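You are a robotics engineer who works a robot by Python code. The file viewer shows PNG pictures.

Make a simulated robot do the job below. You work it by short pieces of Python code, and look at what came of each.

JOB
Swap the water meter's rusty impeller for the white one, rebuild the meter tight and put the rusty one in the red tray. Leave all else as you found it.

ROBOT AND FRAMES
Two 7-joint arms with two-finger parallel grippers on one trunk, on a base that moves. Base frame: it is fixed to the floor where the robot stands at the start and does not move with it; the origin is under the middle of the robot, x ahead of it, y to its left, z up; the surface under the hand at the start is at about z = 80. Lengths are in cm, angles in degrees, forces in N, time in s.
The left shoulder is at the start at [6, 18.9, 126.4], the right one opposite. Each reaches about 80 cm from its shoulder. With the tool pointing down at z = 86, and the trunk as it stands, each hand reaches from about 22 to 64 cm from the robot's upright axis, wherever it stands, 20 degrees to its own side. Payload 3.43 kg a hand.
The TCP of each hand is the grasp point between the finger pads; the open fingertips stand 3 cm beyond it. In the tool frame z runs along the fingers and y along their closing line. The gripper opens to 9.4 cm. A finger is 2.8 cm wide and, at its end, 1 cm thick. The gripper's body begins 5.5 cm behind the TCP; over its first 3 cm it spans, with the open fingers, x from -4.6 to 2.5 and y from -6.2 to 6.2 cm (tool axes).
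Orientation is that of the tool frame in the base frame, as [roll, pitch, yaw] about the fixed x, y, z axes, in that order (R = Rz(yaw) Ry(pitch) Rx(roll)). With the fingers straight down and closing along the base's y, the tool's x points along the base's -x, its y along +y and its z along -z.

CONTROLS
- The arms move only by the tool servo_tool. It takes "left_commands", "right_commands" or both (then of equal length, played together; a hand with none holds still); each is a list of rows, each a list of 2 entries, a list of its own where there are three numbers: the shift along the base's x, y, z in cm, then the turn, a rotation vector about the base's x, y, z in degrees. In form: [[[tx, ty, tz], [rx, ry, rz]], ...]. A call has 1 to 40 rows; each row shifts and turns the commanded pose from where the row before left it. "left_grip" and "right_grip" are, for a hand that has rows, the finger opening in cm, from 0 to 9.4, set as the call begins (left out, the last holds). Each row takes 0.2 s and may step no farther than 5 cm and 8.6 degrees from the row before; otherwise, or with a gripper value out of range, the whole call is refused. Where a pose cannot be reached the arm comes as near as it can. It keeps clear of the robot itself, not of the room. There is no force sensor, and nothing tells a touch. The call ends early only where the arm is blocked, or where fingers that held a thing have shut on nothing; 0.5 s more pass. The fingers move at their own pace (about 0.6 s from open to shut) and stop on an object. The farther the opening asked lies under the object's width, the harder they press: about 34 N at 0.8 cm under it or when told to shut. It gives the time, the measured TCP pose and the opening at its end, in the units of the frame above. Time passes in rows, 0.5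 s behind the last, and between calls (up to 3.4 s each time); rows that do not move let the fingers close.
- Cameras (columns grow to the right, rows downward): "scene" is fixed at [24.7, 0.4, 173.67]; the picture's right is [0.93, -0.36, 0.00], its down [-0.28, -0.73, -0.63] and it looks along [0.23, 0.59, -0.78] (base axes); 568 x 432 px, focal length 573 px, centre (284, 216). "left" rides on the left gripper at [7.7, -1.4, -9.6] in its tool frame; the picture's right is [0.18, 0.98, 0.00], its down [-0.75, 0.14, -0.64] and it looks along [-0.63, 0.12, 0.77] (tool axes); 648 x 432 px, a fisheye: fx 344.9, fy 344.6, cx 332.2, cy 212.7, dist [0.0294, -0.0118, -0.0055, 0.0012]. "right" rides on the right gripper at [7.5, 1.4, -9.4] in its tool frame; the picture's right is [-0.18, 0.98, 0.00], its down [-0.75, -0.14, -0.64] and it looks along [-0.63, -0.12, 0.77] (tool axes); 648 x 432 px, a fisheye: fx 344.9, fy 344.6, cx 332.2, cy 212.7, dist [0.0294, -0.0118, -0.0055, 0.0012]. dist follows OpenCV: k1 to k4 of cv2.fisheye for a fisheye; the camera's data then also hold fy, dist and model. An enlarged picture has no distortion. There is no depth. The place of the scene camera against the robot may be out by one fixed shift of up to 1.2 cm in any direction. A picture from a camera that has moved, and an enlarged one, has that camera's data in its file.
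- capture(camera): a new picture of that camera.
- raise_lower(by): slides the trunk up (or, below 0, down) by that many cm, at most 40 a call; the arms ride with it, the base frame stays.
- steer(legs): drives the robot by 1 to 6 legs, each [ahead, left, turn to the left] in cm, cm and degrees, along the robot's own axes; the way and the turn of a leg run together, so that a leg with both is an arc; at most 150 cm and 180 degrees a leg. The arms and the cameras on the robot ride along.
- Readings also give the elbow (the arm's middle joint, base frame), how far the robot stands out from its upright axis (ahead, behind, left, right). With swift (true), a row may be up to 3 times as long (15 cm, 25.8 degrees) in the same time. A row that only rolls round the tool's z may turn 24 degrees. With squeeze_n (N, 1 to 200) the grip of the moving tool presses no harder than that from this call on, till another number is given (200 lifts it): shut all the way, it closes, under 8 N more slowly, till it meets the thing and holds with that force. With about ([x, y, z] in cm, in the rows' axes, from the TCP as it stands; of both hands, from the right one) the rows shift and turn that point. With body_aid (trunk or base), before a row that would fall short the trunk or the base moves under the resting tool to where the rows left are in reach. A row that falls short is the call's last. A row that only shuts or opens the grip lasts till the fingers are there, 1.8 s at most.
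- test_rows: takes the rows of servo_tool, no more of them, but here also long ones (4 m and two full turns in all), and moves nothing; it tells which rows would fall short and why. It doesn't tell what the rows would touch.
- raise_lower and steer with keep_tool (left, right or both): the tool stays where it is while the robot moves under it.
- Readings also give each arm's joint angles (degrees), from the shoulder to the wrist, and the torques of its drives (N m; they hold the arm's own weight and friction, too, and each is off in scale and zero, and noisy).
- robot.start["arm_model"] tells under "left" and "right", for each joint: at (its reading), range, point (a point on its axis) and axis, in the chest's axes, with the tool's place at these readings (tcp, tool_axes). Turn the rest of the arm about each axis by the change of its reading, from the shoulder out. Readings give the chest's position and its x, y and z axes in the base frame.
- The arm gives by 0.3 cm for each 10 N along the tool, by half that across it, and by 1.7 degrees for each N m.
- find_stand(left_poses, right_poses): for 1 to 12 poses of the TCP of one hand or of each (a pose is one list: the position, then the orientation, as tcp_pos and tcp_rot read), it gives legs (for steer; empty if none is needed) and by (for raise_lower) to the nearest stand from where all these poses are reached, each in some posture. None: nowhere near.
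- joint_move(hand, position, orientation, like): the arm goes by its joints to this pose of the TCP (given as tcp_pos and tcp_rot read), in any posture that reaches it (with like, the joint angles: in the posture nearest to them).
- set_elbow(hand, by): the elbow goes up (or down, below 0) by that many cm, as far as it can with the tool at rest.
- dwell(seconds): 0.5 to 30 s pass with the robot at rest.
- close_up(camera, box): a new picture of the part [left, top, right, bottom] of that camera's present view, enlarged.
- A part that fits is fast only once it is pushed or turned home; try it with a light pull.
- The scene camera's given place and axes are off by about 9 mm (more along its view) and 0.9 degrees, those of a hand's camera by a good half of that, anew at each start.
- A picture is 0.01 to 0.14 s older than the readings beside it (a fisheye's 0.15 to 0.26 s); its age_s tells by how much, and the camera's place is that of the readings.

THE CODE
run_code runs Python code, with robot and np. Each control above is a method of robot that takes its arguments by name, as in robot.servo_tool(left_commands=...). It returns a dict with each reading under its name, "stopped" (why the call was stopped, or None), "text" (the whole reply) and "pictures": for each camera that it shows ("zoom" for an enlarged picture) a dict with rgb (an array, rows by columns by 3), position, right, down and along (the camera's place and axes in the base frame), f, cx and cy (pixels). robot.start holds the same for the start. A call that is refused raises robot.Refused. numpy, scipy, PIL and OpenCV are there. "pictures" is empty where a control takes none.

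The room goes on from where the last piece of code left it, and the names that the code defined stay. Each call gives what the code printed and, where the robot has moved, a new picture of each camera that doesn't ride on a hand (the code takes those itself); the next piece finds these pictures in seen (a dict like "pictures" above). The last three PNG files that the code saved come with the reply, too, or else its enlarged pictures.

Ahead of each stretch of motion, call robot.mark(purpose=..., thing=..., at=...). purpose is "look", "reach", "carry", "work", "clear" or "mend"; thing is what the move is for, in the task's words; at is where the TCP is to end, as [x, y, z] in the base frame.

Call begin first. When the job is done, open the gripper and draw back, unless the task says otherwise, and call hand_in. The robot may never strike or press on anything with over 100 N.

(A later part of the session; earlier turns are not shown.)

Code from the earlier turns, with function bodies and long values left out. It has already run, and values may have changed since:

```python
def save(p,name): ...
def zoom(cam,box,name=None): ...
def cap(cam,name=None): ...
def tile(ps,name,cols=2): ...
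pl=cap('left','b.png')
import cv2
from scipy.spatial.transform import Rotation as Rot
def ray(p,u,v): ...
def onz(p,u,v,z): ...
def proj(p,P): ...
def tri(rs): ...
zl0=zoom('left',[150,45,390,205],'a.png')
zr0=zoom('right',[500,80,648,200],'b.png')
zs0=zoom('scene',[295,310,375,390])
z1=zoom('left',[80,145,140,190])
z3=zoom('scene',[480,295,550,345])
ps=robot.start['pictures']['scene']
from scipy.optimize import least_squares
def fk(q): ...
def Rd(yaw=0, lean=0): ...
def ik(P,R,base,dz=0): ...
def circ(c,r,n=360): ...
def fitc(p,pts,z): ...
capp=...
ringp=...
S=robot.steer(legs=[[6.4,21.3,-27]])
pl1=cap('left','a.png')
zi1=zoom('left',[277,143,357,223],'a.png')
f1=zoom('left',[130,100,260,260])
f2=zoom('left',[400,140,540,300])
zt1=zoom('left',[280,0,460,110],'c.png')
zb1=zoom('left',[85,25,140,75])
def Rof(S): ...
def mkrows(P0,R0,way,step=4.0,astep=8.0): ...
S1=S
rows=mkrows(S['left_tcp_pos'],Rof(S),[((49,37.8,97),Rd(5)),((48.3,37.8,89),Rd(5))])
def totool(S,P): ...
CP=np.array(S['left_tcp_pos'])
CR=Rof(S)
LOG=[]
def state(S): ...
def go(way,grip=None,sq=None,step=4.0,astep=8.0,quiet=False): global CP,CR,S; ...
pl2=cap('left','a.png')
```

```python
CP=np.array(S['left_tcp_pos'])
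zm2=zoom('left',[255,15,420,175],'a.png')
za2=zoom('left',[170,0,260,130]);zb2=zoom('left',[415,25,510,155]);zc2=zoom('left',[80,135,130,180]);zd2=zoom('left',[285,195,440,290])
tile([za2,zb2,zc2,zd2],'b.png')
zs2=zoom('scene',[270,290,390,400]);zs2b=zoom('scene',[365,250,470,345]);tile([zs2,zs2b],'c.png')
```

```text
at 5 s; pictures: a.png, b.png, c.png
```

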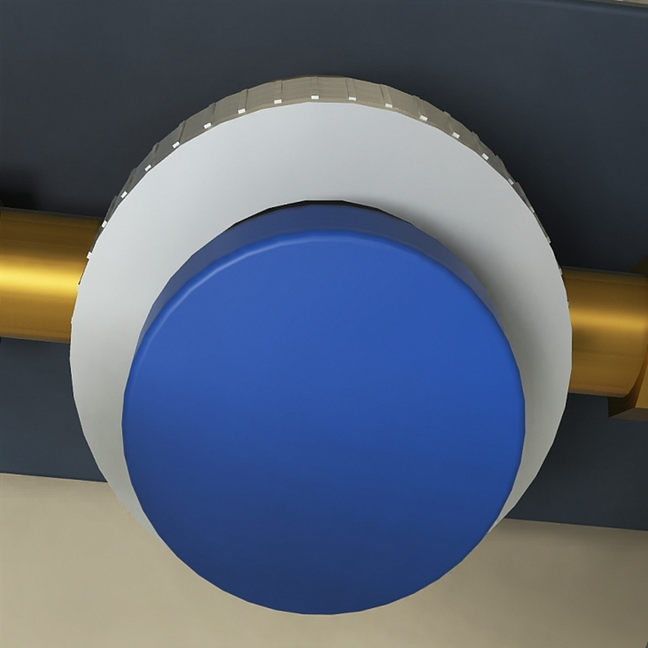

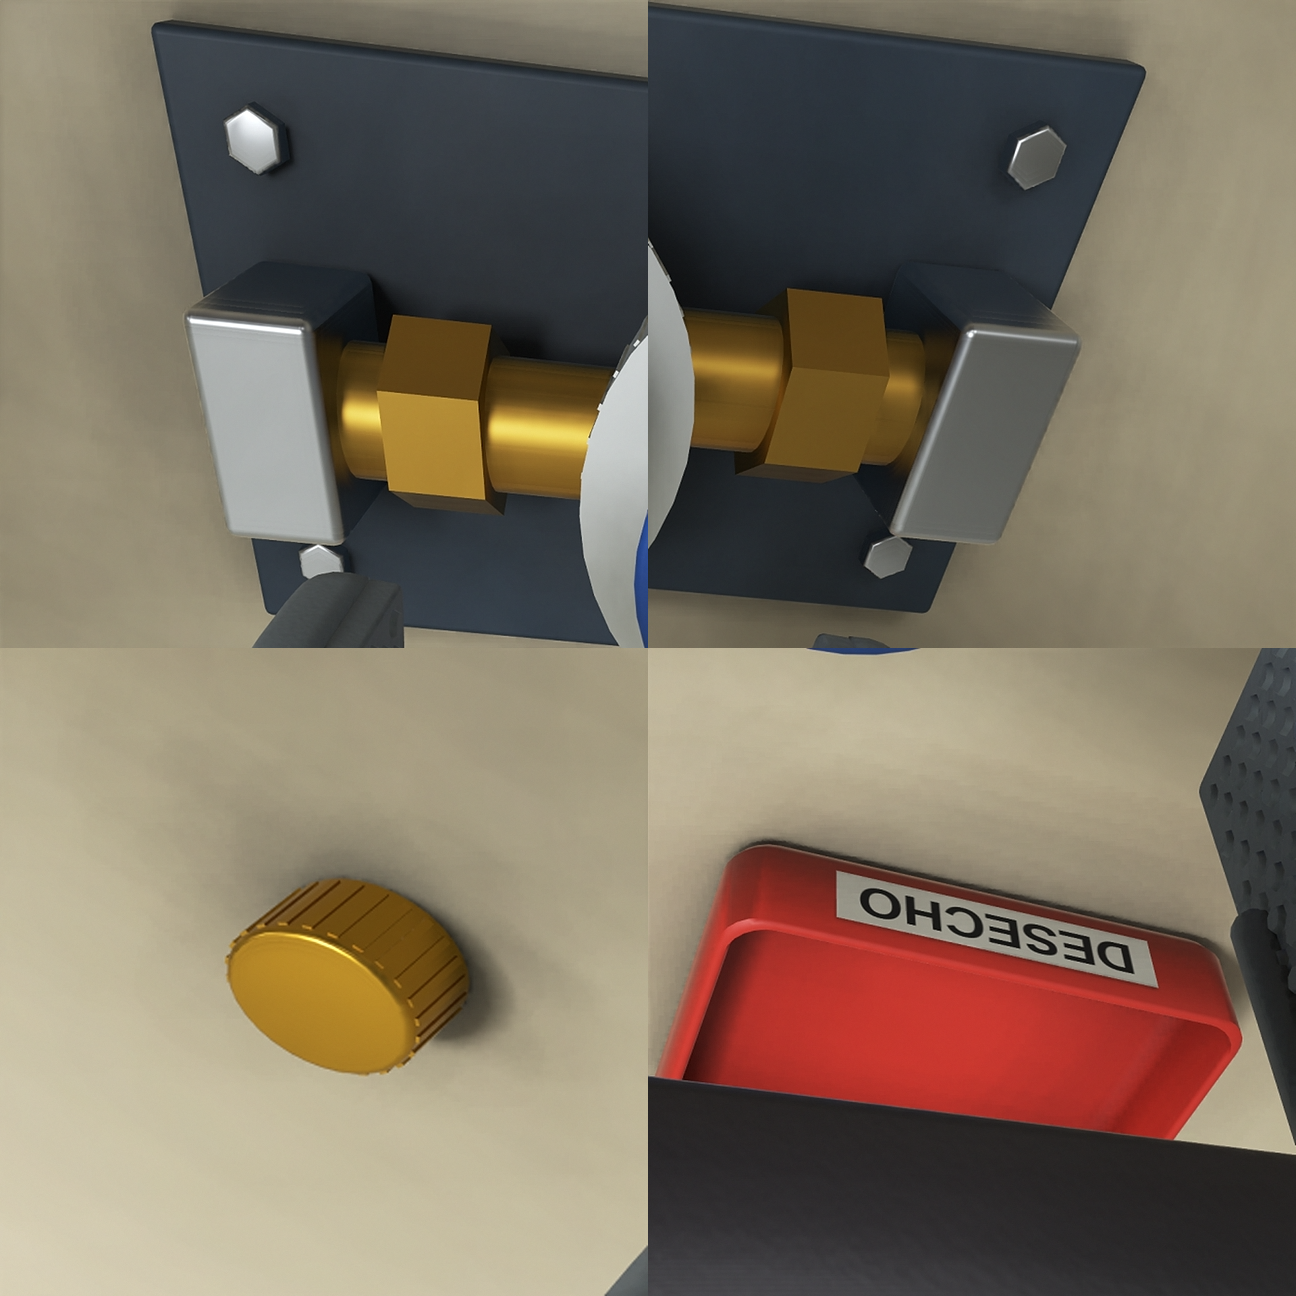

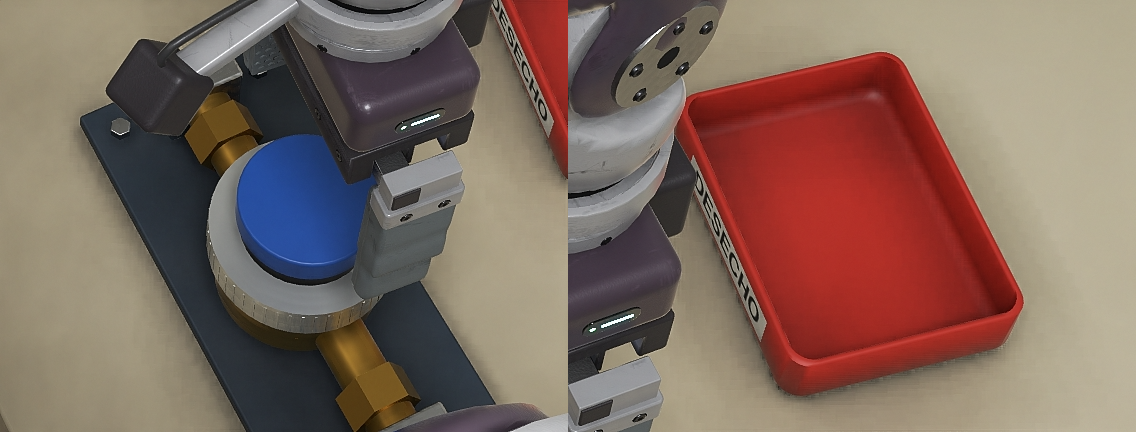

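```python
zsb=zoom('scene',[260,290,420,432])
OBS=[]  # (name,cam,pic,u,v)
def ob(n,cam,p,u,v): OBS.append((n,cam,p,u,v))
ob('A','L',zl0,71,213);ob('A','L',za2,251.5,141.5);ob('A','S',zsb,295.5,402);ob('A','R',zr0,107,327)
ob('B','L',zl0,569,266);ob('B','L',zb2,1037-648,158);ob('B','S',zsb,127,97.5);ob('B','R',zr0,607,207)
ob('C','L',zb2,888-648,556.5);ob('C','S',zsb,234,51)
ob('D','L',za2,321,564);ob('D','S',zsb,411.5,343);ob('D','R',zr0,89,452)
for i,(a,b) in enumerate(zip([(377,391),(478,400),(486,499),(389,490),(393,315),(491,324)],[(121,319),(163,322),(168,359),(129,356),(128,285),(170,288)])): ob('n%d'%i,'L',za2,*a);ob('n%d'%i,'L',zl0,*b)
for i,(a,b) in enumerate(zip([(793,367),(888,375),(857,472),(765,464),(788,288),(882,297)],[(467,352),(506,354),(500,390),(462,388),(467,319),(505,321)])): ob('m%d'%i,'L',zb2,a[0]-648,a[1]);ob('m%d'%i,'L',zl0,*b)
for i,(a,b) in enumerate(zip([(836,870),(837,917),(1147,941),(1158,988)],[(357,566),(353,586),(497,597),(497,616)])): ob('l%d'%i,'L',zd2,a[0]-648,a[1]-648);ob('l%d'%i,'L',zl0,*b)
ob('br','L',z1,322,1003-648);ob('br','L',zc2,322,1002-648)
ob('l1','L',zt1,134,121);ob('l3','L',zt1,458,48)
ob('it','L',zi1,324,417);ob('it','S',z3,945-648,156)
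for i,(a,b) in enumerate([((243,232),(835,262)),((410,232),(798,158)),((173,346),(956,307)),((489,346),(878,99)),((258,454),(1036,246)),((413,454),(996,143))]): ob('i%d'%i,'L',zi1,*a);ob('i%d'%i,'S',z3,b[0]-648,b[1])
CAL={'L':np.zeros(6),'S':np.zeros(6),'R':np.zeros(6)}
def fix(p,cam='L',c=None,extra=None):
    c=CAL[cam] if c is None else c
    if extra is not None: c=c+extra
    R=np.c_[p['right'],p['down'],p['along']];R2=R@Rot.from_rotvec(np.radians(c[3:])).as_matrix()
    q=dict(p);q['position']=np.array(p['position'])+R@c[:3];q['right'],q['down'],q['along']=R2.T;return q
FT=[(f1,457,101,(1,-1)),(f1,463,301,(-1,-1)),(f2,821-648,72,(1,1)),(f2,743-648,245,(-1,1))]
def bundle():
    names=sorted({o[0] for o in OBS});X0=np.array([tri([ray(o[2],o[3],o[4]) for o in OBS if o[0]==n])[0] for n in names])
    views=sorted({tuple(o[2]['position']) for o in OBS if o[1]=='L'});nv=len(views)
    def un(x): return {'L':x[:6],'S':x[6:12],'R':x[12:18]},x[18:21],x[21:21+6*nv].reshape(-1,6),dict(zip(names,x[21+6*nv:].reshape(-1,3)))
    def f(x):
        C,ft,V,X=un(x);r=[]
        for n,cam,p,u,v in OBS:
            e=V[views.index(tuple(p['position']))] if cam=='L' else None
            r+=list((proj(fix(p,cam,C[cam],e),X[n])[0]-(u,v))/1.0)
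        for p,u,v,s in FT:
            P=np.array(S1['left_tcp_pos'])+Rof(S1)@np.array([s[0]*ft[0],s[1]*ft[1],ft[2]]);r+=list((proj(fix(p,'L',C['L']),P)[0]-(u,v))/4)
        r+=list((ft-[1.35,4.71,3.0])/[0.1,0.04,0.06])
        r+=list(C['L']/[.3,.3,.3,.35,.35,.35])+list(C['R']/[.3,.3,.3,.35,.35,.35])+list(C['S']/[.8,.8,1.1,.6,.6,.6])+list((V/[.04,.04,.04,.07,.07,.07]).ravel())
        for g in (['A','B','C','D'],['n0','n1','n2','n3','m0','m1','m2','m3'],['i%d'%i for i in range(6)]):
            z=np.array([X[k][2] for k in g]);r+=list((z-z.mean())/0.02)
        return np.array(r)
    s=least_squares(f,np.r_[CAL['L'],CAL['S'],CAL['R'],1.35,4.71,3,np.zeros(6*nv),X0.ravel()],loss='soft_l1')
    C,ft,V,X=un(s.x);CAL.update(C)
    print({k:v.round(2) for k,v in C.items()},ft.round(2),'rms',np.sqrt(np.mean(s.fun**2)).round(2));print(V.round(2))
    return X
LM=bundle()
print({k:v.round(2).tolist() for k,v in LM.items()})
print('centre bolts',np.mean([LM[k] for k in 'ABCD'],0),'nuts',np.mean([LM[k] for k in ['n0','n1','n2','n3','m0','m1','m2','m3']],0))
capp2=[(fix(zs0,'S'),capp[0][1]),(fix(zr0,'R'),capp[2][1]),(fix(zm2),[(122,428),(525,430),(330,614),(325,233),(155,532),(492,530),(200,272),(460,283),(230,595),(420,592)])]
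ringp2=[(fix(zs0,'S'),ringp[0][1]),(fix(zl0),ringp[1][1]),(fix(zr0,'R'),ringp[2][1]),(fix(zm2),[(70,355),(572,355),(320,102),(105,478),(530,482),(150,172),(485,163),(100,240),(550,255)])]
for nm,L,z in(('cap',capp2,87.5),('ring',ringp2,85.5)):
  for it in range(2):
    rs=[]
    for p,pts in L:
        c,r_,e=fitc(p,pts,z);o=np.array(p['position']);rs.append((o,(c-o)/np.linalg.norm(c-o)))
        if it:print(nm,c.round(2),round(r_,2),round(e,3))
    z=tri(rs)[0][2]
  print(tri(rs))
save(zb1,'a.png')
```

```text
{'L': array([ 0.03,  0.06,  0.11,  0.1 ,  0.34, -0.25]), 'S': array([-0.42,  0.41,  0.69,  0.24,  0.04, -0.11]), 'R': array([-0.2 , -0.27, -0.63,  0.72,  0.23, -0.19])} [1.33 4.69 3.  ] rms 0.53
[[ 0.02 -0.02  0.    0.05  0.04  0.01]
 [-0.    0.05  0.01 -0.07  0.01 -0.01]
 [-0.02 -0.   -0.    0.   -0.03 -0.01]]
{'A': [45.15, 27.73, 80.62], 'B': [43.35, 47.72, 80.62], 'C': [50.53, 48.35, 80.62], 'D': [52.29, 28.39, 80.62], 'br': [57.82, 18.31, 81.06], 'i0': [79.17, 33.24, 80.74], 'i1': [79.94, 35.81, 80.73], 'i2': [80.99, 31.37, 80.73], 'i3': [82.47, 36.43, 80.73], 'i4': [83.54, 31.99, 80.74], 'i5': [84.31, 34.54, 80.72], 'it': [81.68, 33.87, 82.79], 'l0': [61.52, 40.27, 80.33], 'l1': [61.64, 40.31, 81.81], 'l2': [62.5, 48.28, 80.19], 'l3': [62.47, 48.24, 81.83], 'm0': [46.5, 43.96, 83.61], 'm1': [46.33, 45.51, 83.61], 'm2': [47.95, 45.68, 83.62], 'm3': [48.11, 44.1, 83.62], 'm4': [45.65, 43.83, 82.43], 'm5': [45.49, 45.39, 82.41], 'n0': [47.72, 30.42, 83.61], 'n1': [47.55, 32.02, 83.61], 'n2': [49.15, 32.16, 83.61], 'n3': [49.3, 30.56, 83.61], 'n4': [46.86, 30.39, 82.41], 'n5': [46.77, 31.92, 82.18]}
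centre bolts [47.82865739 38.05041006 80.61950097] nuts [47.82635499 38.05194863 83.61349751]
cap [47.78 37.98 88.26] 2.95 0.045
cap [47.83 38.03 88.26] 2.96 0.059
cap [47.78 38.04 88.26] 2.95 0.018
(array([47.7935315 , 38.01090553, 88.26324607]), [0.03025588318329511, 0.029939016735980224, 0.028170733796052772])
ring [47.78 38.03 85.79] 4.06 0.055
ring [47.84 38.17 85.79] 3.97 0.054
ring [47.99 38.15 85.79] 4.03 0.052
ring [47.83 38.05 85.79] 4.05 0.017
(array([47.85669344, 38.08795606, 85.79253403]), [0.08461419043319941, 0.08257280342598904, 0.10682310905689449, 0.044466613966947705])
at 5 s; pictures: a.png
```

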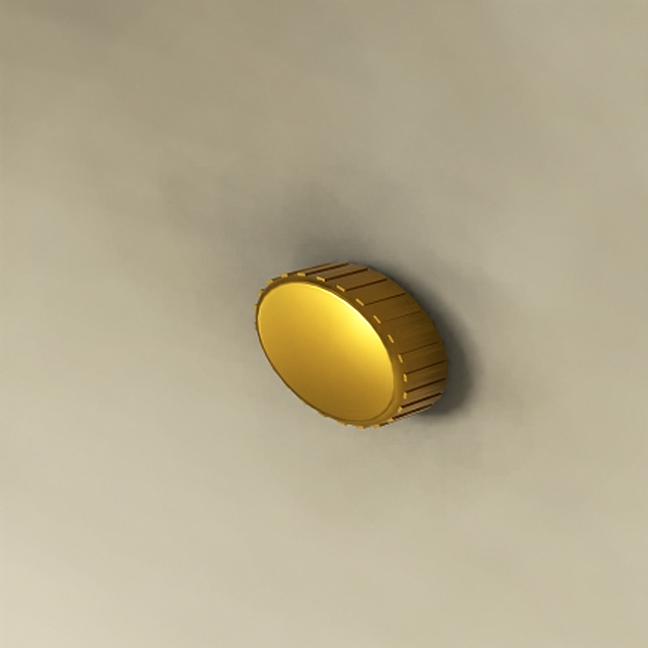

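```python
M=np.array([47.82,38.04])
def oncyl(p,u,v,c,r,far=False):
    o,d=ray(p,u,v);oc=o[:2]-np.array(c[:2]);a=d[:2]@d[:2];b=2*oc@d[:2];cc=oc@oc-r*r;D=max(b*b-4*a*cc,0)
    return o+d*((-b+(1 if far else -1)*np.sqrt(D))/(2*a))
def onvert(p,u,v,c):
    o,d=ray(p,u,v);t=(np.array(c[:2])-o[:2])@d[:2]/(d[:2]@d[:2]);return o+t*d
print('cap bottom',oncyl(fix(zm2),325,204,M,2.95),oncyl(fix(zs0,'S'),288,275,M,2.95),oncyl(fix(zr0,'R'),400,368,M,2.95),oncyl(fix(zl0),298,319,M,2.95))
print('ring bottom',oncyl(fix(zm2),320,76,M,4.08),oncyl(fix(zs0,'S'),282,351,M,4.08),oncyl(fix(zr0,'R'),350,320,M,4.08),oncyl(fix(zl0),300,259,M,4.08))
print('ring inner',fitc(fix(zm2),[(333,200)]*1+[(270,209),(385,210)],85.79),np.linalg.norm(onz(fix(zm2),333,200,85.79)[:2]-M),np.linalg.norm(onz(fix(zs0,'S'),288,284,85.79)[:2]-M))
print('blade bottoms',onvert(fix(zi1),250,182,LM['i0']),onvert(fix(zi1),410,182,LM['i1']),onvert(fix(zi1),179,297,LM['i2']),onvert(fix(zi1),488,298,LM['i3']))
print(onvert(fix(z3,'S'),818-648,292,LM['i0']),onvert(fix(z3,'S'),936-648,339,LM['i2']))
c=onz(fix(zc2),228,975-648,81.06);print('brass r',np.linalg.norm(c-LM['br']))
print('brass bottom',oncyl(fix(zc2),420,905-648,LM['br'],1.12),oncyl(fix(zb1),410,296,LM['br'],1.12),onz(fix(zb1),327,352,81.06))
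print('tray bottom',onvert(fix(zd2),836-648,858-648,LM['l0']))
print('tray',[onz(fix(zt1),*q,82.3).round(1) for q in [(42,145),(572,30),(552,455),(118,535)]])
```

```text
cap bottom [44.91903154 37.50438636 86.73152586] [46.65366402 35.33035789 86.78126394] [45.74264335 35.94546202 86.99773775] [44.87688782 37.83852863 87.09286708]
ring bottom [43.81524436 37.26004344 83.97905402] [46.21172669 34.29035242 83.92986671] [44.6646426  35.45347344 84.43939088] [43.79639763 37.36396452 84.42567914]
ring inner (array([47.87668   , 38.10905447, 85.79      ]), np.float64(2.8388281909825386), np.float64(3.7609750616961586e-14)) 2.7729543439771067 2.773247665358945
blade bottoms [79.19906817 33.29678759 79.23480423] [79.9486197  35.84508637 79.2265972 ] [80.99688659 31.38771483 79.28109176] [82.4862518  36.48411609 79.31013   ]
[79.16908357 33.24566068 79.36053074] [80.99514497 31.34950616 79.28406603]
brass r 0.9279587019595076
brass bottom [56.93458213 19.0011576  80.01499197] [57.99399465 19.4175607  80.26284083] [58.2677486  18.29862877 81.06      ]
tray bottom [61.51935616 40.27121408 79.75308394]
tray [array([61.4, 38.1, 82.3]), array([62.9, 50.8, 82.3]), array([72.7, 49.7, 82.3]), array([71.4, 36.7, 82.3])]
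at 5 s; pictures: none, as the robot has not moved
```

```python
def P3(c,z): return np.array([c[0],c[1],z])
V={}
BOX=[215,30,455,270]
def look(key,name=None,box=BOX):
    p=zoom('left',box,name);V[key]=dict(z=p,full=cap('left'),S={k:v for k,v in S.items() if k!='pictures'},CP=CP.copy(),CR=CR.copy());return p
def grip(w,sq=None): return go([(CP,CR)],grip=w,sq=sq)
robot.mark(purpose='reach',thing='blue cap',at=[47.8,38.04,90.05])
go([(P3(M,92.2),Rd(0)),(P3(M,90.05),Rd(0),1.2)],grip=7.6)
a=look('cap_pre')
grip(0,sq=34)
b=look('cap_grip');tile([a,b],'a.png')
```

```text
t 6.0 pos [47.64, 38.06, 90.12] rot [179.9, -0.2, 179.9] w 7.61 | err [-0.18  0.02  0.07] [ 0.1  0.2 -0.1] stopped None
   q [39.6, 28.4, 56.6, 104.1, 1.3, -9.1, -13.6] tau [1.16, -6.84, -2.91, 0.04, 0.17, 0.06, 0.08] chest z 125.97
t 7.1 pos [47.76, 38.02, 90.03] rot [180.0, -0.2, 179.9] w 5.84 | err [-0.06 -0.02 -0.02] [ 0.   0.2 -0.1] stopped None
   q [39.7, 28.3, 56.6, 104.0, 0.5, -9.0, -13.0] tau [0.96, -6.73, -3.07, -0.07, 0.26, 0.15, -0.03] chest z 125.97
at 7 s; pictures: scene, a.png
```

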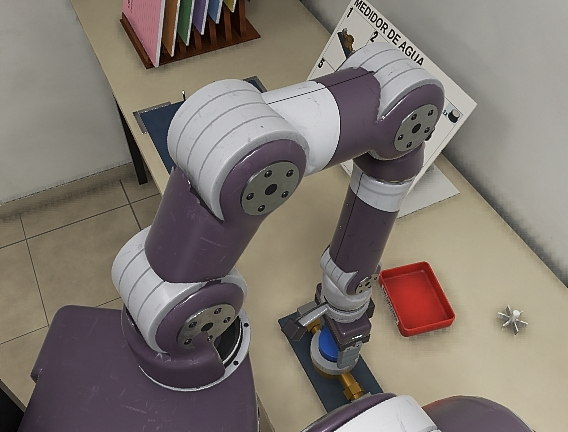

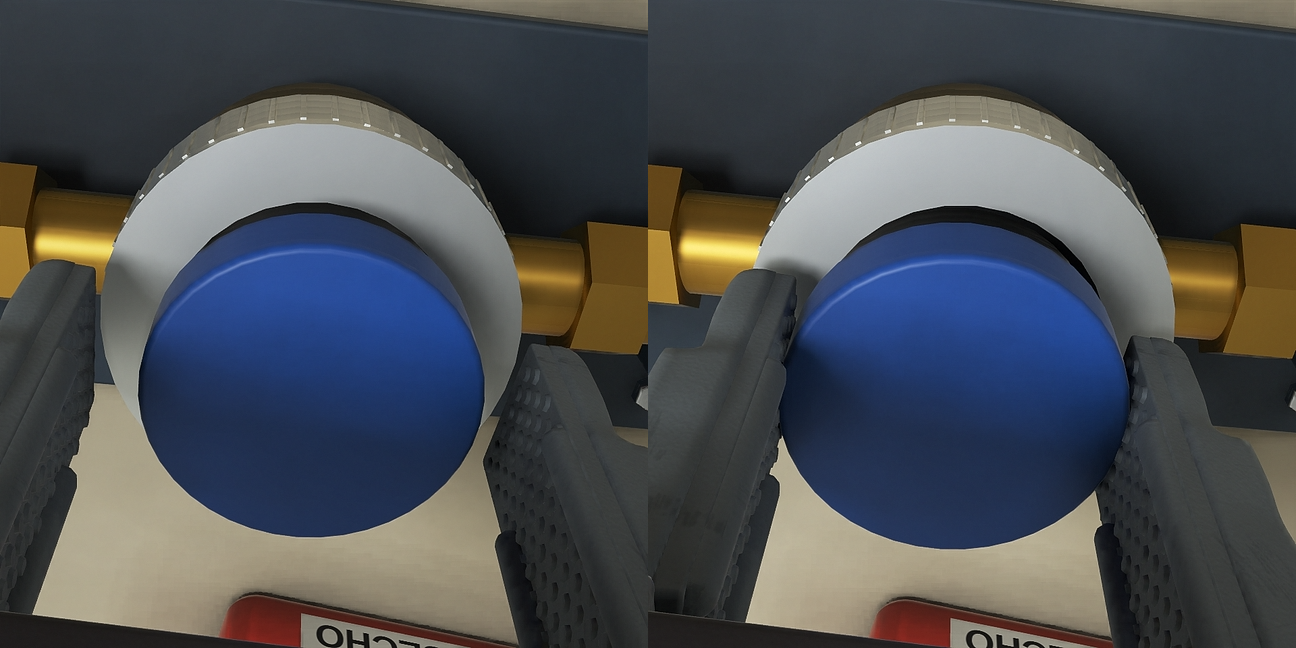

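```python
robot.mark(purpose='work',thing='blue cap',at=[47.8,38.04,94])
go([(P3(M,91.5),Rd(0),0.4),(P3(M,94),Rd(0),1.3)])
a=look('cap_up');tile([a,V['cap_up']['full']],'a.png')
```

```text
t 8.8 pos [47.78, 38.14, 93.84] rot [180.0, -0.2, 179.9] w 5.84 | err [-0.04  0.1  -0.16] [ 0.   0.2 -0.1] stopped None
   q [40.1, 20.7, 54.0, 110.5, 0.9, -5.2, -13.7] tau [1.42, -6.14, -3.14, -0.39, 0.1, 0.12, 0.11] chest z 125.97
at 9 s; pictures: scene, a.png
```

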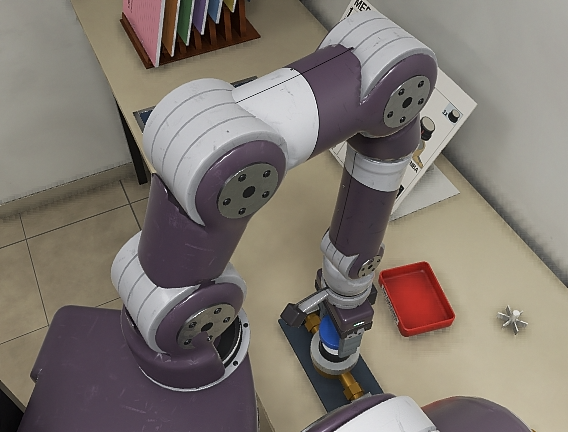

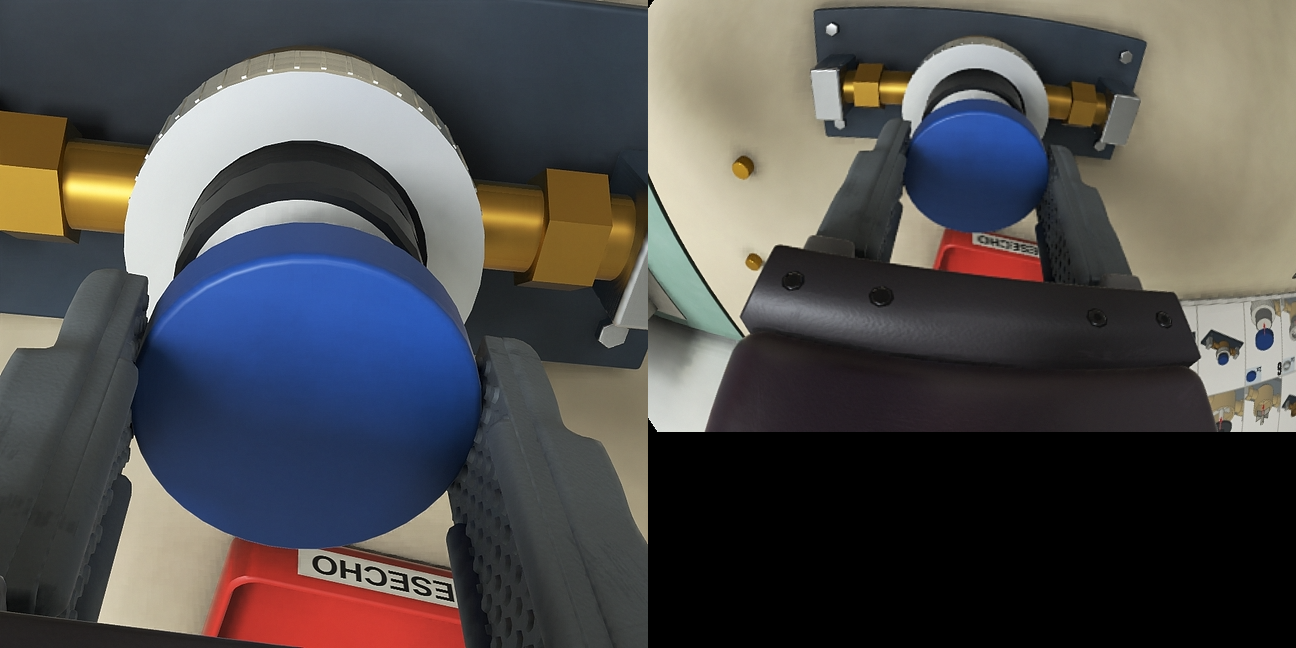

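```python
from scipy.ndimage import map_coordinates,gaussian_filter
def toolpic(v,key='z'):
    p=fix(v[key]);R=Rof(v['S']);F=np.diag([-1.,1,-1]);q=dict(p)   # hand frame: x ahead, y left, z up, origin TCP
    q['position']=F@R.T@(p['position']-np.array(v['S']['left_tcp_pos']))
    for k in('right','down','along'): q[k]=F@R.T@p[k]
    return q
def edges(p,c,r,arcs=((0,360),),w=6,thr=4,da=3):
    im=gaussian_filter(np.asarray(p['rgb']).astype(float),(0.8,0.8,0));out=[]
    for a0,a1 in arcs:
        for a in np.radians(np.arange(a0,a1,da)):
            e=np.array([np.cos(a),np.sin(a),0]);t=np.array([-e[1],e[0],0]);P=np.array(c)+r*e
            u0,u1=proj(p,[P,P+.01*t]);d=u1-u0;n=np.array([d[1],-d[0]])/np.linalg.norm(d)
            s=np.arange(-w,w+.01,.25);U=u0+s[:,None]*n
            if U.min()<1 or U[:,0].max()>im.shape[1]-2 or U[:,1].max()>im.shape[0]-2: continue
            g=np.linalg.norm([np.gradient(map_coordinates(im[...,k],[U[:,1],U[:,0]],order=1),.25) for k in range(3)],axis=0)
            g=gaussian_filter(g,2);k=g.argmax()
            if g[k]>thr and 0<k<len(s)-1: out.append(U[k])
    return np.array(out)
def fit3(p,pts,c0,r0,free='z'):
    D=np.array([ray(p,u,v)[1] for u,v in pts]);o=np.array(p['position'])
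    def f(x):
        z,r=(x[2],r0) if free=='z' else (c0[2],x[2]) if free=='r' else (c0[2],r0)
        Q=o+D*((z-o[2])/D[:,2:3]);return np.linalg.norm(Q[:,:2]-x[:2],axis=1)-r
    s=least_squares(f,[c0[0],c0[1],c0[2] if free=='z' else r0],loss='cauchy',f_scale=0.015)
    return np.array([s.x[0],s.x[1],s.x[2] if free=='z' else c0[2]]),(s.x[2] if free=='r' else r0),float(np.median(np.abs(s.fun))),len(pts)
def auto(p,pts,c0,r0,arcs=((0,360),),free='z',nm=''):
    c,r=c0,r0
    if pts is not None: c,r,_,_=fit3(p,pts,c0,r0,free)
    for w in(6,3):
        E=edges(p,c,r,arcs,w);c,r,e,n=fit3(p,E,c,r,free)
    print(nm,'c',c.round(3),'r',round(r,3),'e',round(e,3),'n',n);return c,r
def draw(p,cs):
    im=np.ascontiguousarray(np.asarray(p['rgb']).astype('uint8')).copy()
    for i,(c,r) in enumerate(cs):
        for u,v in proj(p,circ(c,r,90)): cv2.circle(im,(int(round(u)),int(round(v))),1,[(255,0,0),(0,255,0),(255,255,0),(255,0,255),(0,255,255)][i%5],-1)
    return im
RA=((100,260),)
auto(fix(zm2),None,P3(M,85.79),4.05,((55,305),),'z','ring v2')
auto(fix(zm2),None,P3(M,88.26),2.95,((-90,90),),'z','cap v2')
for k in('cap_pre','cap_grip','cap_up'):
    auto(fix(V[k]['z']),None,P3(M,85.79),4.05,((85,265),),'z','ring '+k)
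    auto(toolpic(V[k]),[(139,400),(484,390),(310,537)] if k=='cap_pre' else [(133,405),(481,400),(308,548)],[0,0,-1.7],2.95,((-75,75),),'z','  cap in hand')
print(oncyl(toolpic(V['cap_up']),305,223,[0.13,-.08],2.95),oncyl(toolpic(V['cap_pre']),305,213,[0.13,0],2.95))
print('ring bottom',oncyl(fix(V['cap_pre']['z']),305,95,M,4.07))
zq=zoom('left',[70,145,120,190]);zq2=zoom('left',[85,243,125,280]);zq3=zoom('left',[150,0,215,50]);zq4=zoom('left',[455,25,515,80]);tile([zq,zq2,zq3,zq4],'a.png')
```

```text
ring v2 c [47.792 38.038 85.876] r 4.05 e 0.003 n 80
cap v2 c [47.74  38.023 88.284] r 2.95 e 0.002 n 60
ring cap_pre c [47.808 38.03  85.611] r 4.05 e 0.002 n 55
  cap in hand c [ 0.175 -0.037 -2.193] r 2.95 e 0.002 n 50
ring cap_grip c [47.829 37.948 85.981] r 4.05 e 0.003 n 48
  cap in hand c [ 0.198 -0.175 -1.746] r 2.95 e 0.001 n 49
ring cap_up c [47.747 37.933 85.944] r 4.05 e 0.003 n 57
  cap in hand c [ 0.063 -0.127 -1.858] r 2.95 e 0.005 n 47
[-2.76181102 -0.66303433 -3.37075604] [-2.73695024 -0.6950513  -3.41325185]
ring bottom [43.84478329 37.16675769 83.85038293]
at 9 s; pictures: a.png
```

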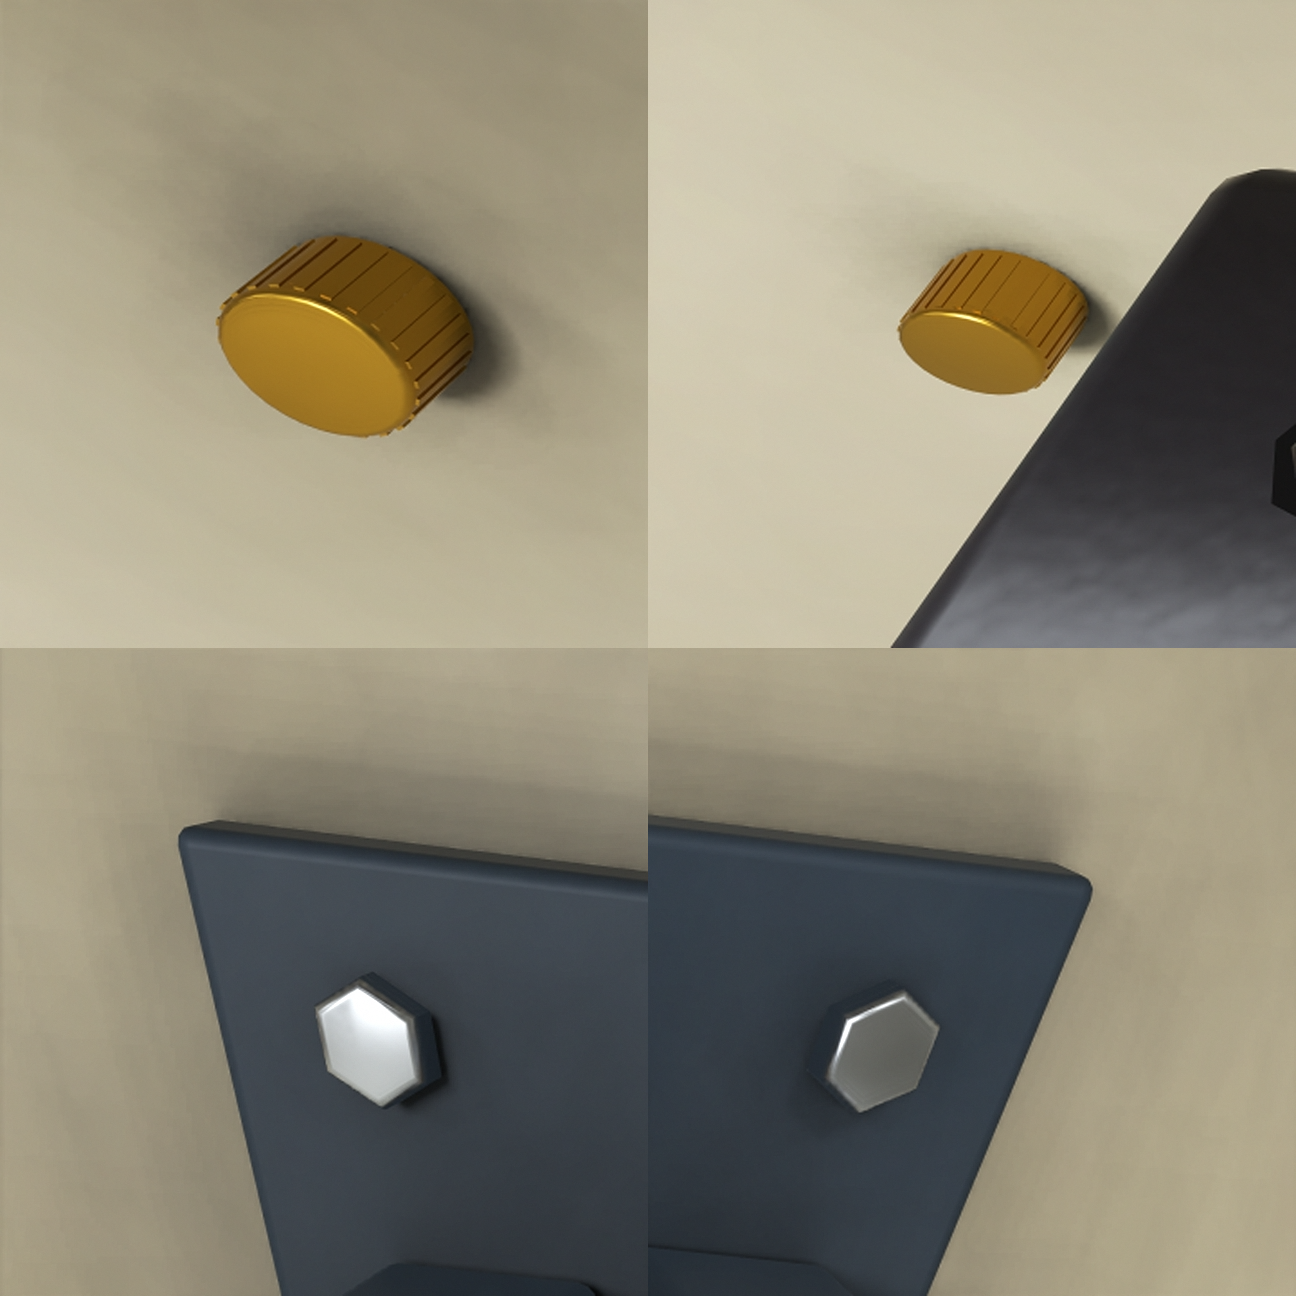

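```python
F=np.diag([-1.,1,-1])
R0=Rof(robot.start);CAMp=R0.T@(pl['position']-np.array(robot.start['left_tcp_pos']));CAMR=R0.T@np.c_[pl['right'],pl['down'],pl['along']]
print(CAMp,CAMR)
def tcpof(p):
    R=np.c_[p['right'],p['down'],p['along']]@CAMR.T;return np.array(p['position'])-R@CAMp,R
def handpic(p,c=None):
    q=dict(p);q['position']=F@CAMp;q['right'],q['down'],q['along']=(F@CAMR).T;return fix(q,'L',c)
print('tcp of pics',[tcpof(p)[0].round(2) for p in(pl1,zi1,pl2,zm2,V['cap_pre']['z'],V['cap_pre']['full'],V['cap_grip']['z'],V['cap_up']['z'],zq)])
ob('br','L',zb1,327,352);ob('br','L',zq,317,364);ob('A','L',zq3,369,1047-648);ob('B','L',zq4,884-648,1051-648)
zu=look('cap_up2')
ob('n1','L',zu,51,175) if False else None
capE=edges(handpic(zu),*auto(handpic(zu),[(133,405),(481,400),(308,548)],[0,0,-1.7],2.95,((-75,75),),'z','cap in hand'),((-75,75),),3)
def bundle():
    names=sorted({o[0] for o in OBS});X0=np.array([tri([ray(o[2],o[3],o[4]) for o in OBS if o[0]==n])[0] for n in names])
    views=list(dict.fromkeys(tuple(o[2]['position']) for o in OBS if o[1]=='L'));nv=len(views)
    def un(x): return {'L':x[:6],'S':x[6:12],'R':x[12:18]},x[18:21],x[21:21+6*nv].reshape(-1,6),dict(zip(names,x[21+6*nv:].reshape(-1,3)))
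    def f(x):
        C,ft,Vv,X=un(x);r=[]
        for n,cam,p,u,v in OBS:
            e=Vv[views.index(tuple(p['position']))] if cam=='L' else None
            r+=list((proj(fix(p,cam,C[cam],e),X[n])[0]-(u,v))/1.0)
        for p,u,v,s in FT: r+=list((proj(handpic(p,C['L']),[-s[0]*ft[0],s[1]*ft[1],-ft[2]])[0]-(u,v))/4)
        r+=list((ft-[1.35,4.71,3.0])/[0.1,0.04,0.06])
        r+=list(C['L']/[.3,.3,.3,.35,.35,.35])+list(C['R']/[.3,.3,.3,.35,.35,.35])+list(C['S']/[.8,.8,1.1,.6,.6,.6])+list((Vv/[.04,.04,.04,.07,.07,.07]).ravel())
        for g in (['A','B','C','D'],['n0','n1','n2','n3','m0','m1','m2','m3'],['i%d'%i for i in range(6)]):
            z=np.array([X[k][2] for k in g]);r+=list((z-z.mean())/0.02)
        return np.array(r)
    s=least_squares(f,np.r_[CAL['L'],CAL['S'],CAL['R'],1.35,4.71,3,np.zeros(6*nv),X0.ravel()],loss='soft_l1',max_nfev=40)
    C,ft,Vv,X=un(s.x);CAL.update(C)
    print({k:v.round(2) for k,v in C.items()},ft.round(2),'rms',np.sqrt(np.mean(s.fun**2)).round(2));print(Vv.round(2))
    return X
LM=bundle()
print({k:v.round(2).tolist() for k,v in LM.items() if k[0] in 'ABCDbi'})
print('centre bolts',np.mean([LM[k] for k in 'ABCD'],0),'nuts',np.mean([LM[k] for k in ['n0','n1','n2','n3','m0','m1','m2','m3']],0))
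c,_=auto(handpic(zu),[(133,405),(481,400),(308,548)],[0,0,-1.7],2.95,((-75,75),),'z','cap in hand');print('cap bottom in hand',oncyl(handpic(zu),305,223,c,2.95))
auto(fix(zm2),None,P3(M,85.79),4.05,((55,305),),'z','ring v2');auto(fix(zu),None,P3(M,85.85),4.05,((85,265),),'z','ring up');auto(fix(V['cap_grip']['z']),None,P3(M,85.85),4.05,((85,265),),'z','ring grip')
print('blade bottoms',[onvert(fix(zi1),*q,LM[k])[2].round(2) for q,k in[((250,182),'i0'),((410,182),'i1'),((179,297),'i2'),((488,298),'i3')]])
cb,rb=auto(fix(zq),[(220,335),(360,436),(416,400),(280,415),(238,380)],LM['br'],1.0,((-120,30),),'r','brass')
print('brass bottom',fit3(fix(zq),[(330,237),(380,246),(430,273),(465,312)],P3(cb,79.8),rb),oncyl(fix(zq),405,257,cb,rb))
save(zu,'a.png')
```

```text
[ 7.68363818 -1.58679332 -9.6204829 ] [[ 1.84198529e-01 -7.50651622e-01 -6.34469990e-01]
 [ 9.82899800e-01  1.40073308e-01  1.19632884e-01]
 [-9.72507001e-04 -6.45669653e-01  7.63582304e-01]]
tcp of pics [array([ 67.17,  40.05, 104.25]), array([ 67.17,  40.05, 104.25]), array([48.05, 37.75, 95.27]), array([48.05, 37.75, 95.27]), array([47.66, 38.1 , 90.09]), array([47.66, 38.1 , 90.09]), array([47.73, 38.02, 90.15]), array([47.61, 38.18, 93.87]), array([47.61, 38.18, 93.87])]
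cap in hand c [ 0.245 -0.16  -1.884] r 2.95 e 0.005 n 48
{'L': array([ 0.24,  0.17,  0.03,  0.12,  0.23, -0.29]), 'S': array([-0.49,  0.22,  0.44,  0.23,  0.03, -0.12]), 'R': array([-0.2 , -0.23, -0.78,  0.71,  0.28, -0.2 ])} [1.32 4.67 3.  ] rms 0.59
[[ 0.03 -0.03 -0.02  0.1   0.01  0.03]
 [-0.03  0.03 -0.01 -0.03 -0.02 -0.04]
 [-0.03 -0.01  0.    0.02 -0.03 -0.01]
 [ 0.02  0.03  0.08 -0.08  0.05 -0.01]]
{'A': [45.13, 27.81, 80.7], 'B': [43.3, 47.85, 80.7], 'C': [50.5, 48.47, 80.7], 'D': [52.27, 28.47, 80.7], 'br': [58.24, 17.91, 80.56], 'i0': [79.24, 33.35, 80.8], 'i1': [80.0, 35.92, 80.79], 'i2': [81.05, 31.47, 80.8], 'i3': [82.54, 36.54, 80.79], 'i4': [83.61, 32.09, 80.8], 'i5': [84.38, 34.65, 80.78], 'it': [81.75, 33.98, 82.85]}
centre bolts [47.79885976 38.15310673 80.70002578] nuts [47.79629853 38.16721071 83.70053953]
cap in hand c [ 0.251  0.021 -1.769] r 2.95 e 0.005 n 48
cap bottom in hand [-2.64788272 -0.52482488 -3.12289744]
ring v2 c [47.803 38.132 85.754] r 4.05 e 0.01 n 30
ring up c [47.739 38.105 86.071] r 4.05 e 0.004 n 59
ring grip c [47.816 38.121 86.128] r 4.05 e 0.003 n 39
blade bottoms [np.float64(79.33), np.float64(79.33), np.float64(79.38), np.float64(79.41)]
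brass c [58.157 17.797 80.564] r 0.951 e 0.004 n 50
brass bottom (array([ 39.28033056,  37.39461833, 103.62590183]), np.float64(0.9512122181275645), 2.007949362337058e-12, 4) [57.35095618 18.30217388 79.41637264]
at 9 s; pictures: a.png
```

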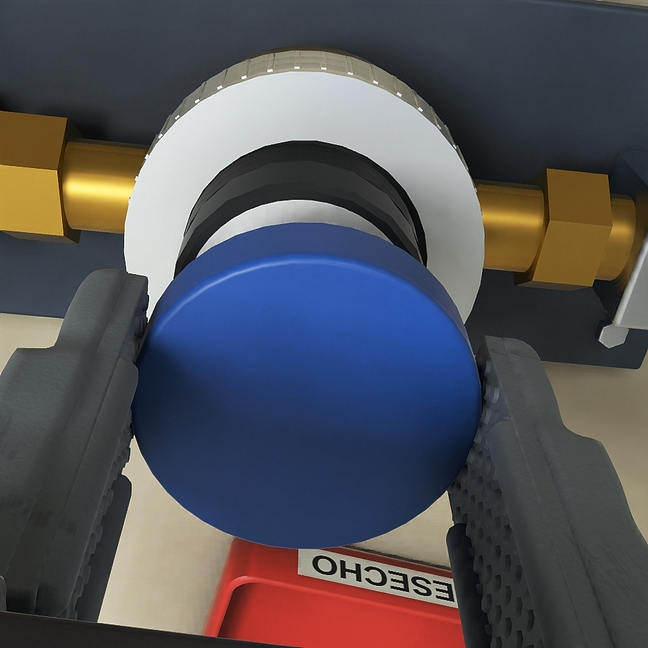

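```python
a_=np.radians(10.6);b_=np.radians(40)
CAMp=np.array([7.7,-1.44,-9.6]);rt=np.array([np.sin(a_),np.cos(a_),0]);al=np.array([-np.sin(b_)*np.cos(a_),np.sin(b_)*np.sin(a_),np.cos(b_)]);CAMR=np.c_[rt,np.cross(al,rt),al]
def bundle():
    names=sorted({o[0] for o in OBS});X0=np.array([LM[n] if n in LM else tri([ray(o[2],o[3],o[4]) for o in OBS if o[0]==n])[0] for n in names])
    views=list(dict.fromkeys(tuple(o[2]['position']) for o in OBS if o[1]=='L'));nv=len(views)
    def un(x): return {'L':x[:6],'S':x[6:12],'R':x[12:18]},x[18:21],x[21:21+6*nv].reshape(-1,6),dict(zip(names,x[21+6*nv:].reshape(-1,3)))
    def f(x):
        C,ft,Vv,X=un(x);r=[];cache={}
        for n,cam,p,u,v in OBS:
            if id(p) not in cache: cache[id(p)]=fix(p,cam,C[cam],Vv[views.index(tuple(p['position']))] if cam=='L' else None)
            r+=list((proj(cache[id(p)],X[n])[0]-(u,v))/1.2)
        for p,u,v,s in FT: r+=list((proj(handpic(p,C['L']),[-s[0]*ft[0],s[1]*ft[1],-ft[2]])[0]-(u,v))/4)
        r+=list((ft-[1.35,4.71,3.0])/[0.1,0.04,0.06])
        r+=list(C['L']/[.3,.3,.3,.35,.35,.35])+list(C['R']/[.3,.3,.3,.35,.35,.35])+list(C['S']/[.8,.8,1.1,.6,.6,.6])+list((Vv/[.07,.07,.07,.1,.1,.1]).ravel())
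        for g in (['A','B','C','D'],['n0','n1','n2','n3','m0','m1','m2','m3'],['i%d'%i for i in range(6)]):
            z=np.array([X[k][2] for k in g]);r+=list((z-z.mean())/0.02)
        return np.array(r)
    s=least_squares(f,np.r_[CAL['L'],CAL['S'],CAL['R'],1.35,4.71,3,np.zeros(6*nv),X0.ravel()],loss='soft_l1',max_nfev=40)
    C,ft,Vv,X=un(s.x);CAL.update(C)
    print({k:v.round(2) for k,v in C.items()},ft.round(2),'rms',np.sqrt(np.mean(s.fun**2)).round(2));print(Vv.round(2))
    return X
LM=bundle()
print({k:v.round(2).tolist() for k,v in LM.items() if k[0] in 'ABCDbi'})
print('centre bolts',np.mean([LM[k] for k in 'ABCD'],0))
c,_=auto(handpic(zu),[(133,405),(481,400),(308,548)],[0,0,-1.7],2.95,((-75,75),),'z','cap in hand');print('cap bottom in hand',oncyl(handpic(zu),305,223,c,2.95))
for p,rp,cp_ in[(zm2,[(70,355),(572,355),(320,102)],[(122,428),(525,430),(330,614)]),(V['cap_pre']['z'],[(101,310),(521,310),(305,125)],[(139,400),(484,390),(310,537)]),(zu,[(125,235),(484,235),(305,71)],[(133,405),(481,400),(308,548)])]:
    auto(fix(p),rp,P3(M,85.85),4.05,((85,265),),'z','ring');auto(fix(p),cp_,P3(M,88.3),2.95,((-75,75),),'z','   cap')
t=onz(fix(zq3),423,1090-648,LM['A'][2]);b=onvert(fix(zq3),442,1079-648,t);print('bolt',t,b)
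t=onz(fix(zq3),176,832-648,b[2]);b2=onvert(fix(zq3),222,821-648,t);print('plate',t,b2)
t=onz(fix(zq4),1096-648,882-648,b[2]);b2=onvert(fix(zq4),1052-648,862-648,t);print('plate',t,b2)
print('blade bottoms',[onvert(fix(zi1),*q,LM[k])[2].round(2) for q,k in[((250,182),'i0'),((410,182),'i1'),((179,297),'i2'),((488,298),'i3')]])
cb,rb=auto(fix(zq),[(220,335),(360,436),(416,400),(280,415),(238,380)],LM['br'],1.0,((-120,30),),'r','brass');print(oncyl(fix(zq),405,257,cb,rb))
```

```text
{'L': array([ 0.13,  0.21, -0.02,  0.03,  0.17, -0.22]), 'S': array([-0.38,  0.21,  0.47,  0.22,  0.05, -0.04]), 'R': array([-0.22, -0.2 , -0.78,  0.65,  0.25, -0.13])} [1.32 4.67 3.01] rms 0.48
[[ 0.04 -0.03 -0.01  0.08  0.    0.03]
 [-0.03  0.04 -0.02 -0.03 -0.   -0.04]
 [-0.05 -0.02  0.01  0.02 -0.04 -0.  ]
 [ 0.03  0.05  0.08 -0.07  0.04 -0.02]]
{'A': [45.17, 27.73, 80.83], 'B': [43.38, 47.73, 80.84], 'C': [50.56, 48.34, 80.84], 'D': [52.3, 28.37, 80.84], 'br': [58.21, 17.85, 80.75], 'i0': [79.19, 33.18, 80.97], 'i1': [79.96, 35.75, 80.96], 'i2': [81.0, 31.31, 80.96], 'i3': [82.49, 36.37, 80.96], 'i4': [83.56, 31.93, 80.96], 'i5': [84.32, 34.48, 80.95], 'it': [81.7, 33.82, 83.01]}
centre bolts [47.85272903 38.03977676 80.83506144]
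cap in hand c [ 0.216  0.02  -1.729] r 2.95 e 0.006 n 48
cap bottom in hand [-2.68365073 -0.52071751 -3.05151618]
ring c [47.834 38.087 86.094] r 4.05 e 0.004 n 55
   cap c [47.791 38.076 88.478] r 2.95 e 0.002 n 50
ring c [47.843 38.087 85.808] r 4.05 e 0.004 n 55
   cap c [47.83  38.086 88.138] r 2.95 e 0.002 n 50
ring c [47.787 37.984 86.146] r 4.05 e 0.004 n 58
Traceback (most recent call last):
  File "code16", line 27, in <module>
    auto(fix(p),rp,P3(M,85.85),4.05,((85,265),),'z','ring');auto(fix(p),cp_,P3(M,88.3),2.95,((-75,75),),'z','   cap')
                                                            ~~~~^^^^^^^^^^^^^^^^^^^^^^^^^^^^^^^^^^^^^^^^^^^^^^^^^^^^^
  File "code14", line 30, in auto
    E=edges(p,c,r,arcs,w);c,r,e,n=fit3(p,E,c,r,free)
                                  ~~~~^^^^^^^^^^^^^^
  File "code14", line 24, in fit3
    s=least_squares(f,[c0[0],c0[1],c0[2] if free=='z' else r0],loss='cauchy',f_scale=0.015)
  File "code14", line 23, in f
    Q=o+D*((z-o[2])/D[:,2:3]);return np.linalg.norm(Q[:,:2]-x[:2],axis=1)-r
                    ~^^^^^^^
IndexError: too many indices for array: array is 1-dimensional, but 2 were indexed
at 9 s; pictures: none, as the robot has not moved
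```

```python
def fit3(p,pts,c0,r0,free='z'):
    D=np.array([ray(p,u,v)[1] for u,v in pts]);o=np.array(p['position'])
    def f(x):
        z,r=(x[2],r0) if free=='z' else (c0[2],x[2]) if free=='r' else (c0[2],r0)
        Q=o+D*((z-o[2])/D[:,2:3]);return np.linalg.norm(Q[:,:2]-x[:2],axis=1)-r
    c,r,_=fitc(p,pts,c0[2])
    x0=o+(c-o)*r0/r if free=='z' else [c[0],c[1],r]
    s=least_squares(f,x0,loss='cauchy',f_scale=0.015)
    return np.array([s.x[0],s.x[1],s.x[2] if free=='z' else c0[2]]),(s.x[2] if free=='r' else r0),float(np.median(np.abs(s.fun))),len(pts)
t=onz(fix(zq3),423,1090-648,LM['A'][2]);b=onvert(fix(zq3),442,1079-648,t);print('bolt',t,b)
t=onz(fix(zq3),176,832-648,b[2]);b2=onvert(fix(zq3),222,821-648,t);print('plate',t,b2)
t=onz(fix(zq4),1096-648,882-648,b[2]);b2=onvert(fix(zq4),1052-648,862-648,t);print('plate',t,b2)
print('blade bottoms',[onvert(fix(zi1),*q,LM[k])[2].round(2) for q,k in[((250,182),'i0'),((410,182),'i1'),((179,297),'i2'),((488,298),'i3')]])
cb,rb=auto(fix(zq),[(220,335),(360,436),(416,400),(280,415),(238,380)],LM['br'],1.0,((-120,30),),'r','brass');print(oncyl(fix(zq),405,257,cb,rb))
SC=np.array([44.,58.])
print(robot.test_rows(left_commands=mkrows(CP,CR,[(P3(SC,88),Rd(0)),(P3(SC,82.5),Rd(0))]))['text'])
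```

```text
bolt [45.3182844  28.0800293  80.83284405] [45.30767444 28.07367912 80.34350795]
plate [43.83431746 26.03941021 80.34350795] [43.82073236 26.03470491 79.42883471]
plate [41.80262983 49.02703529 80.34350795] [41.79845498 49.02761316 79.46197135]
blade bottoms [np.float64(79.51), np.float64(79.51), np.float64(79.55), np.float64(79.59)]
brass c [58.108 17.741 80.749] r 0.947 e 0.004 n 50
[57.30639502 18.24620485 79.60538405]
every row is in reach
at 9 s; pictures: scene
```

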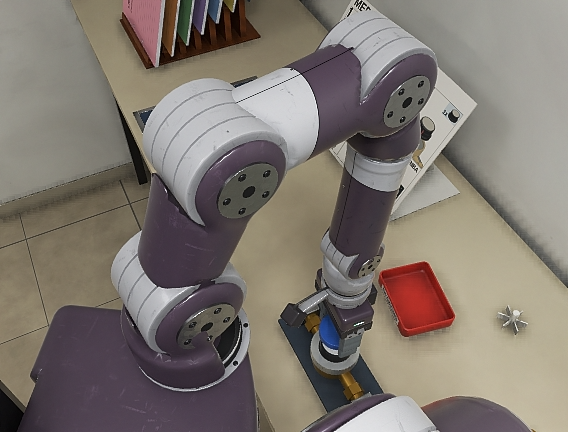

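```python
ZT=79.55
robot.mark(purpose='carry',thing='blue cap',at=[44,58,82.6])
go([(P3((45.5,51),92.5),Rd(0)),(P3((44.3,56.5),88.5),Rd(0)),(P3(SC,84.2),Rd(0),2.5),(P3(SC,83),Rd(0),1.2),(P3(SC,82.6),Rd(0),0.2)])
def look(key,name=None,box=BOX):
    full=cap('left');p=zoom('left',box,name);V[key]=dict(z=p,full=full,S={k:v for k,v in S.items() if k!='pictures'},CP=CP.copy(),CR=CR.copy());print(key,'pic tcp',tcpof(p)[0].round(2));return p
def szoom(P,half=40,name=None):
    u,v=proj(fix(ps,'S'),P)[0];u=min(max(u,half*1.3),568-half*1.3);v=min(max(v,half),432-half)
    return zoom('scene',[int(u-half*1.3),int(v-half),int(u+half*1.3),int(v+half)],name)
a=look('cap_down');tile([a,szoom(P3(SC,82))],'a.png')
```

```text
t 11.2 pos [43.92, 57.88, 83.0] rot [180.0, 0.0, 179.9] w 5.84 | err [-0.08 -0.12  0.4 ] [ 0.  -0.  -0.1] stopped None
   q [80.7, 57.9, 33.1, 92.4, -0.4, -3.5, -53.0] tau [1.76, -6.38, -1.79, -1.08, -0.12, 0.21, 0.37] chest z 126.11
cap_down pic tcp [43.87 58.04 83.15]
at 11 s; pictures: scene, a.png
```

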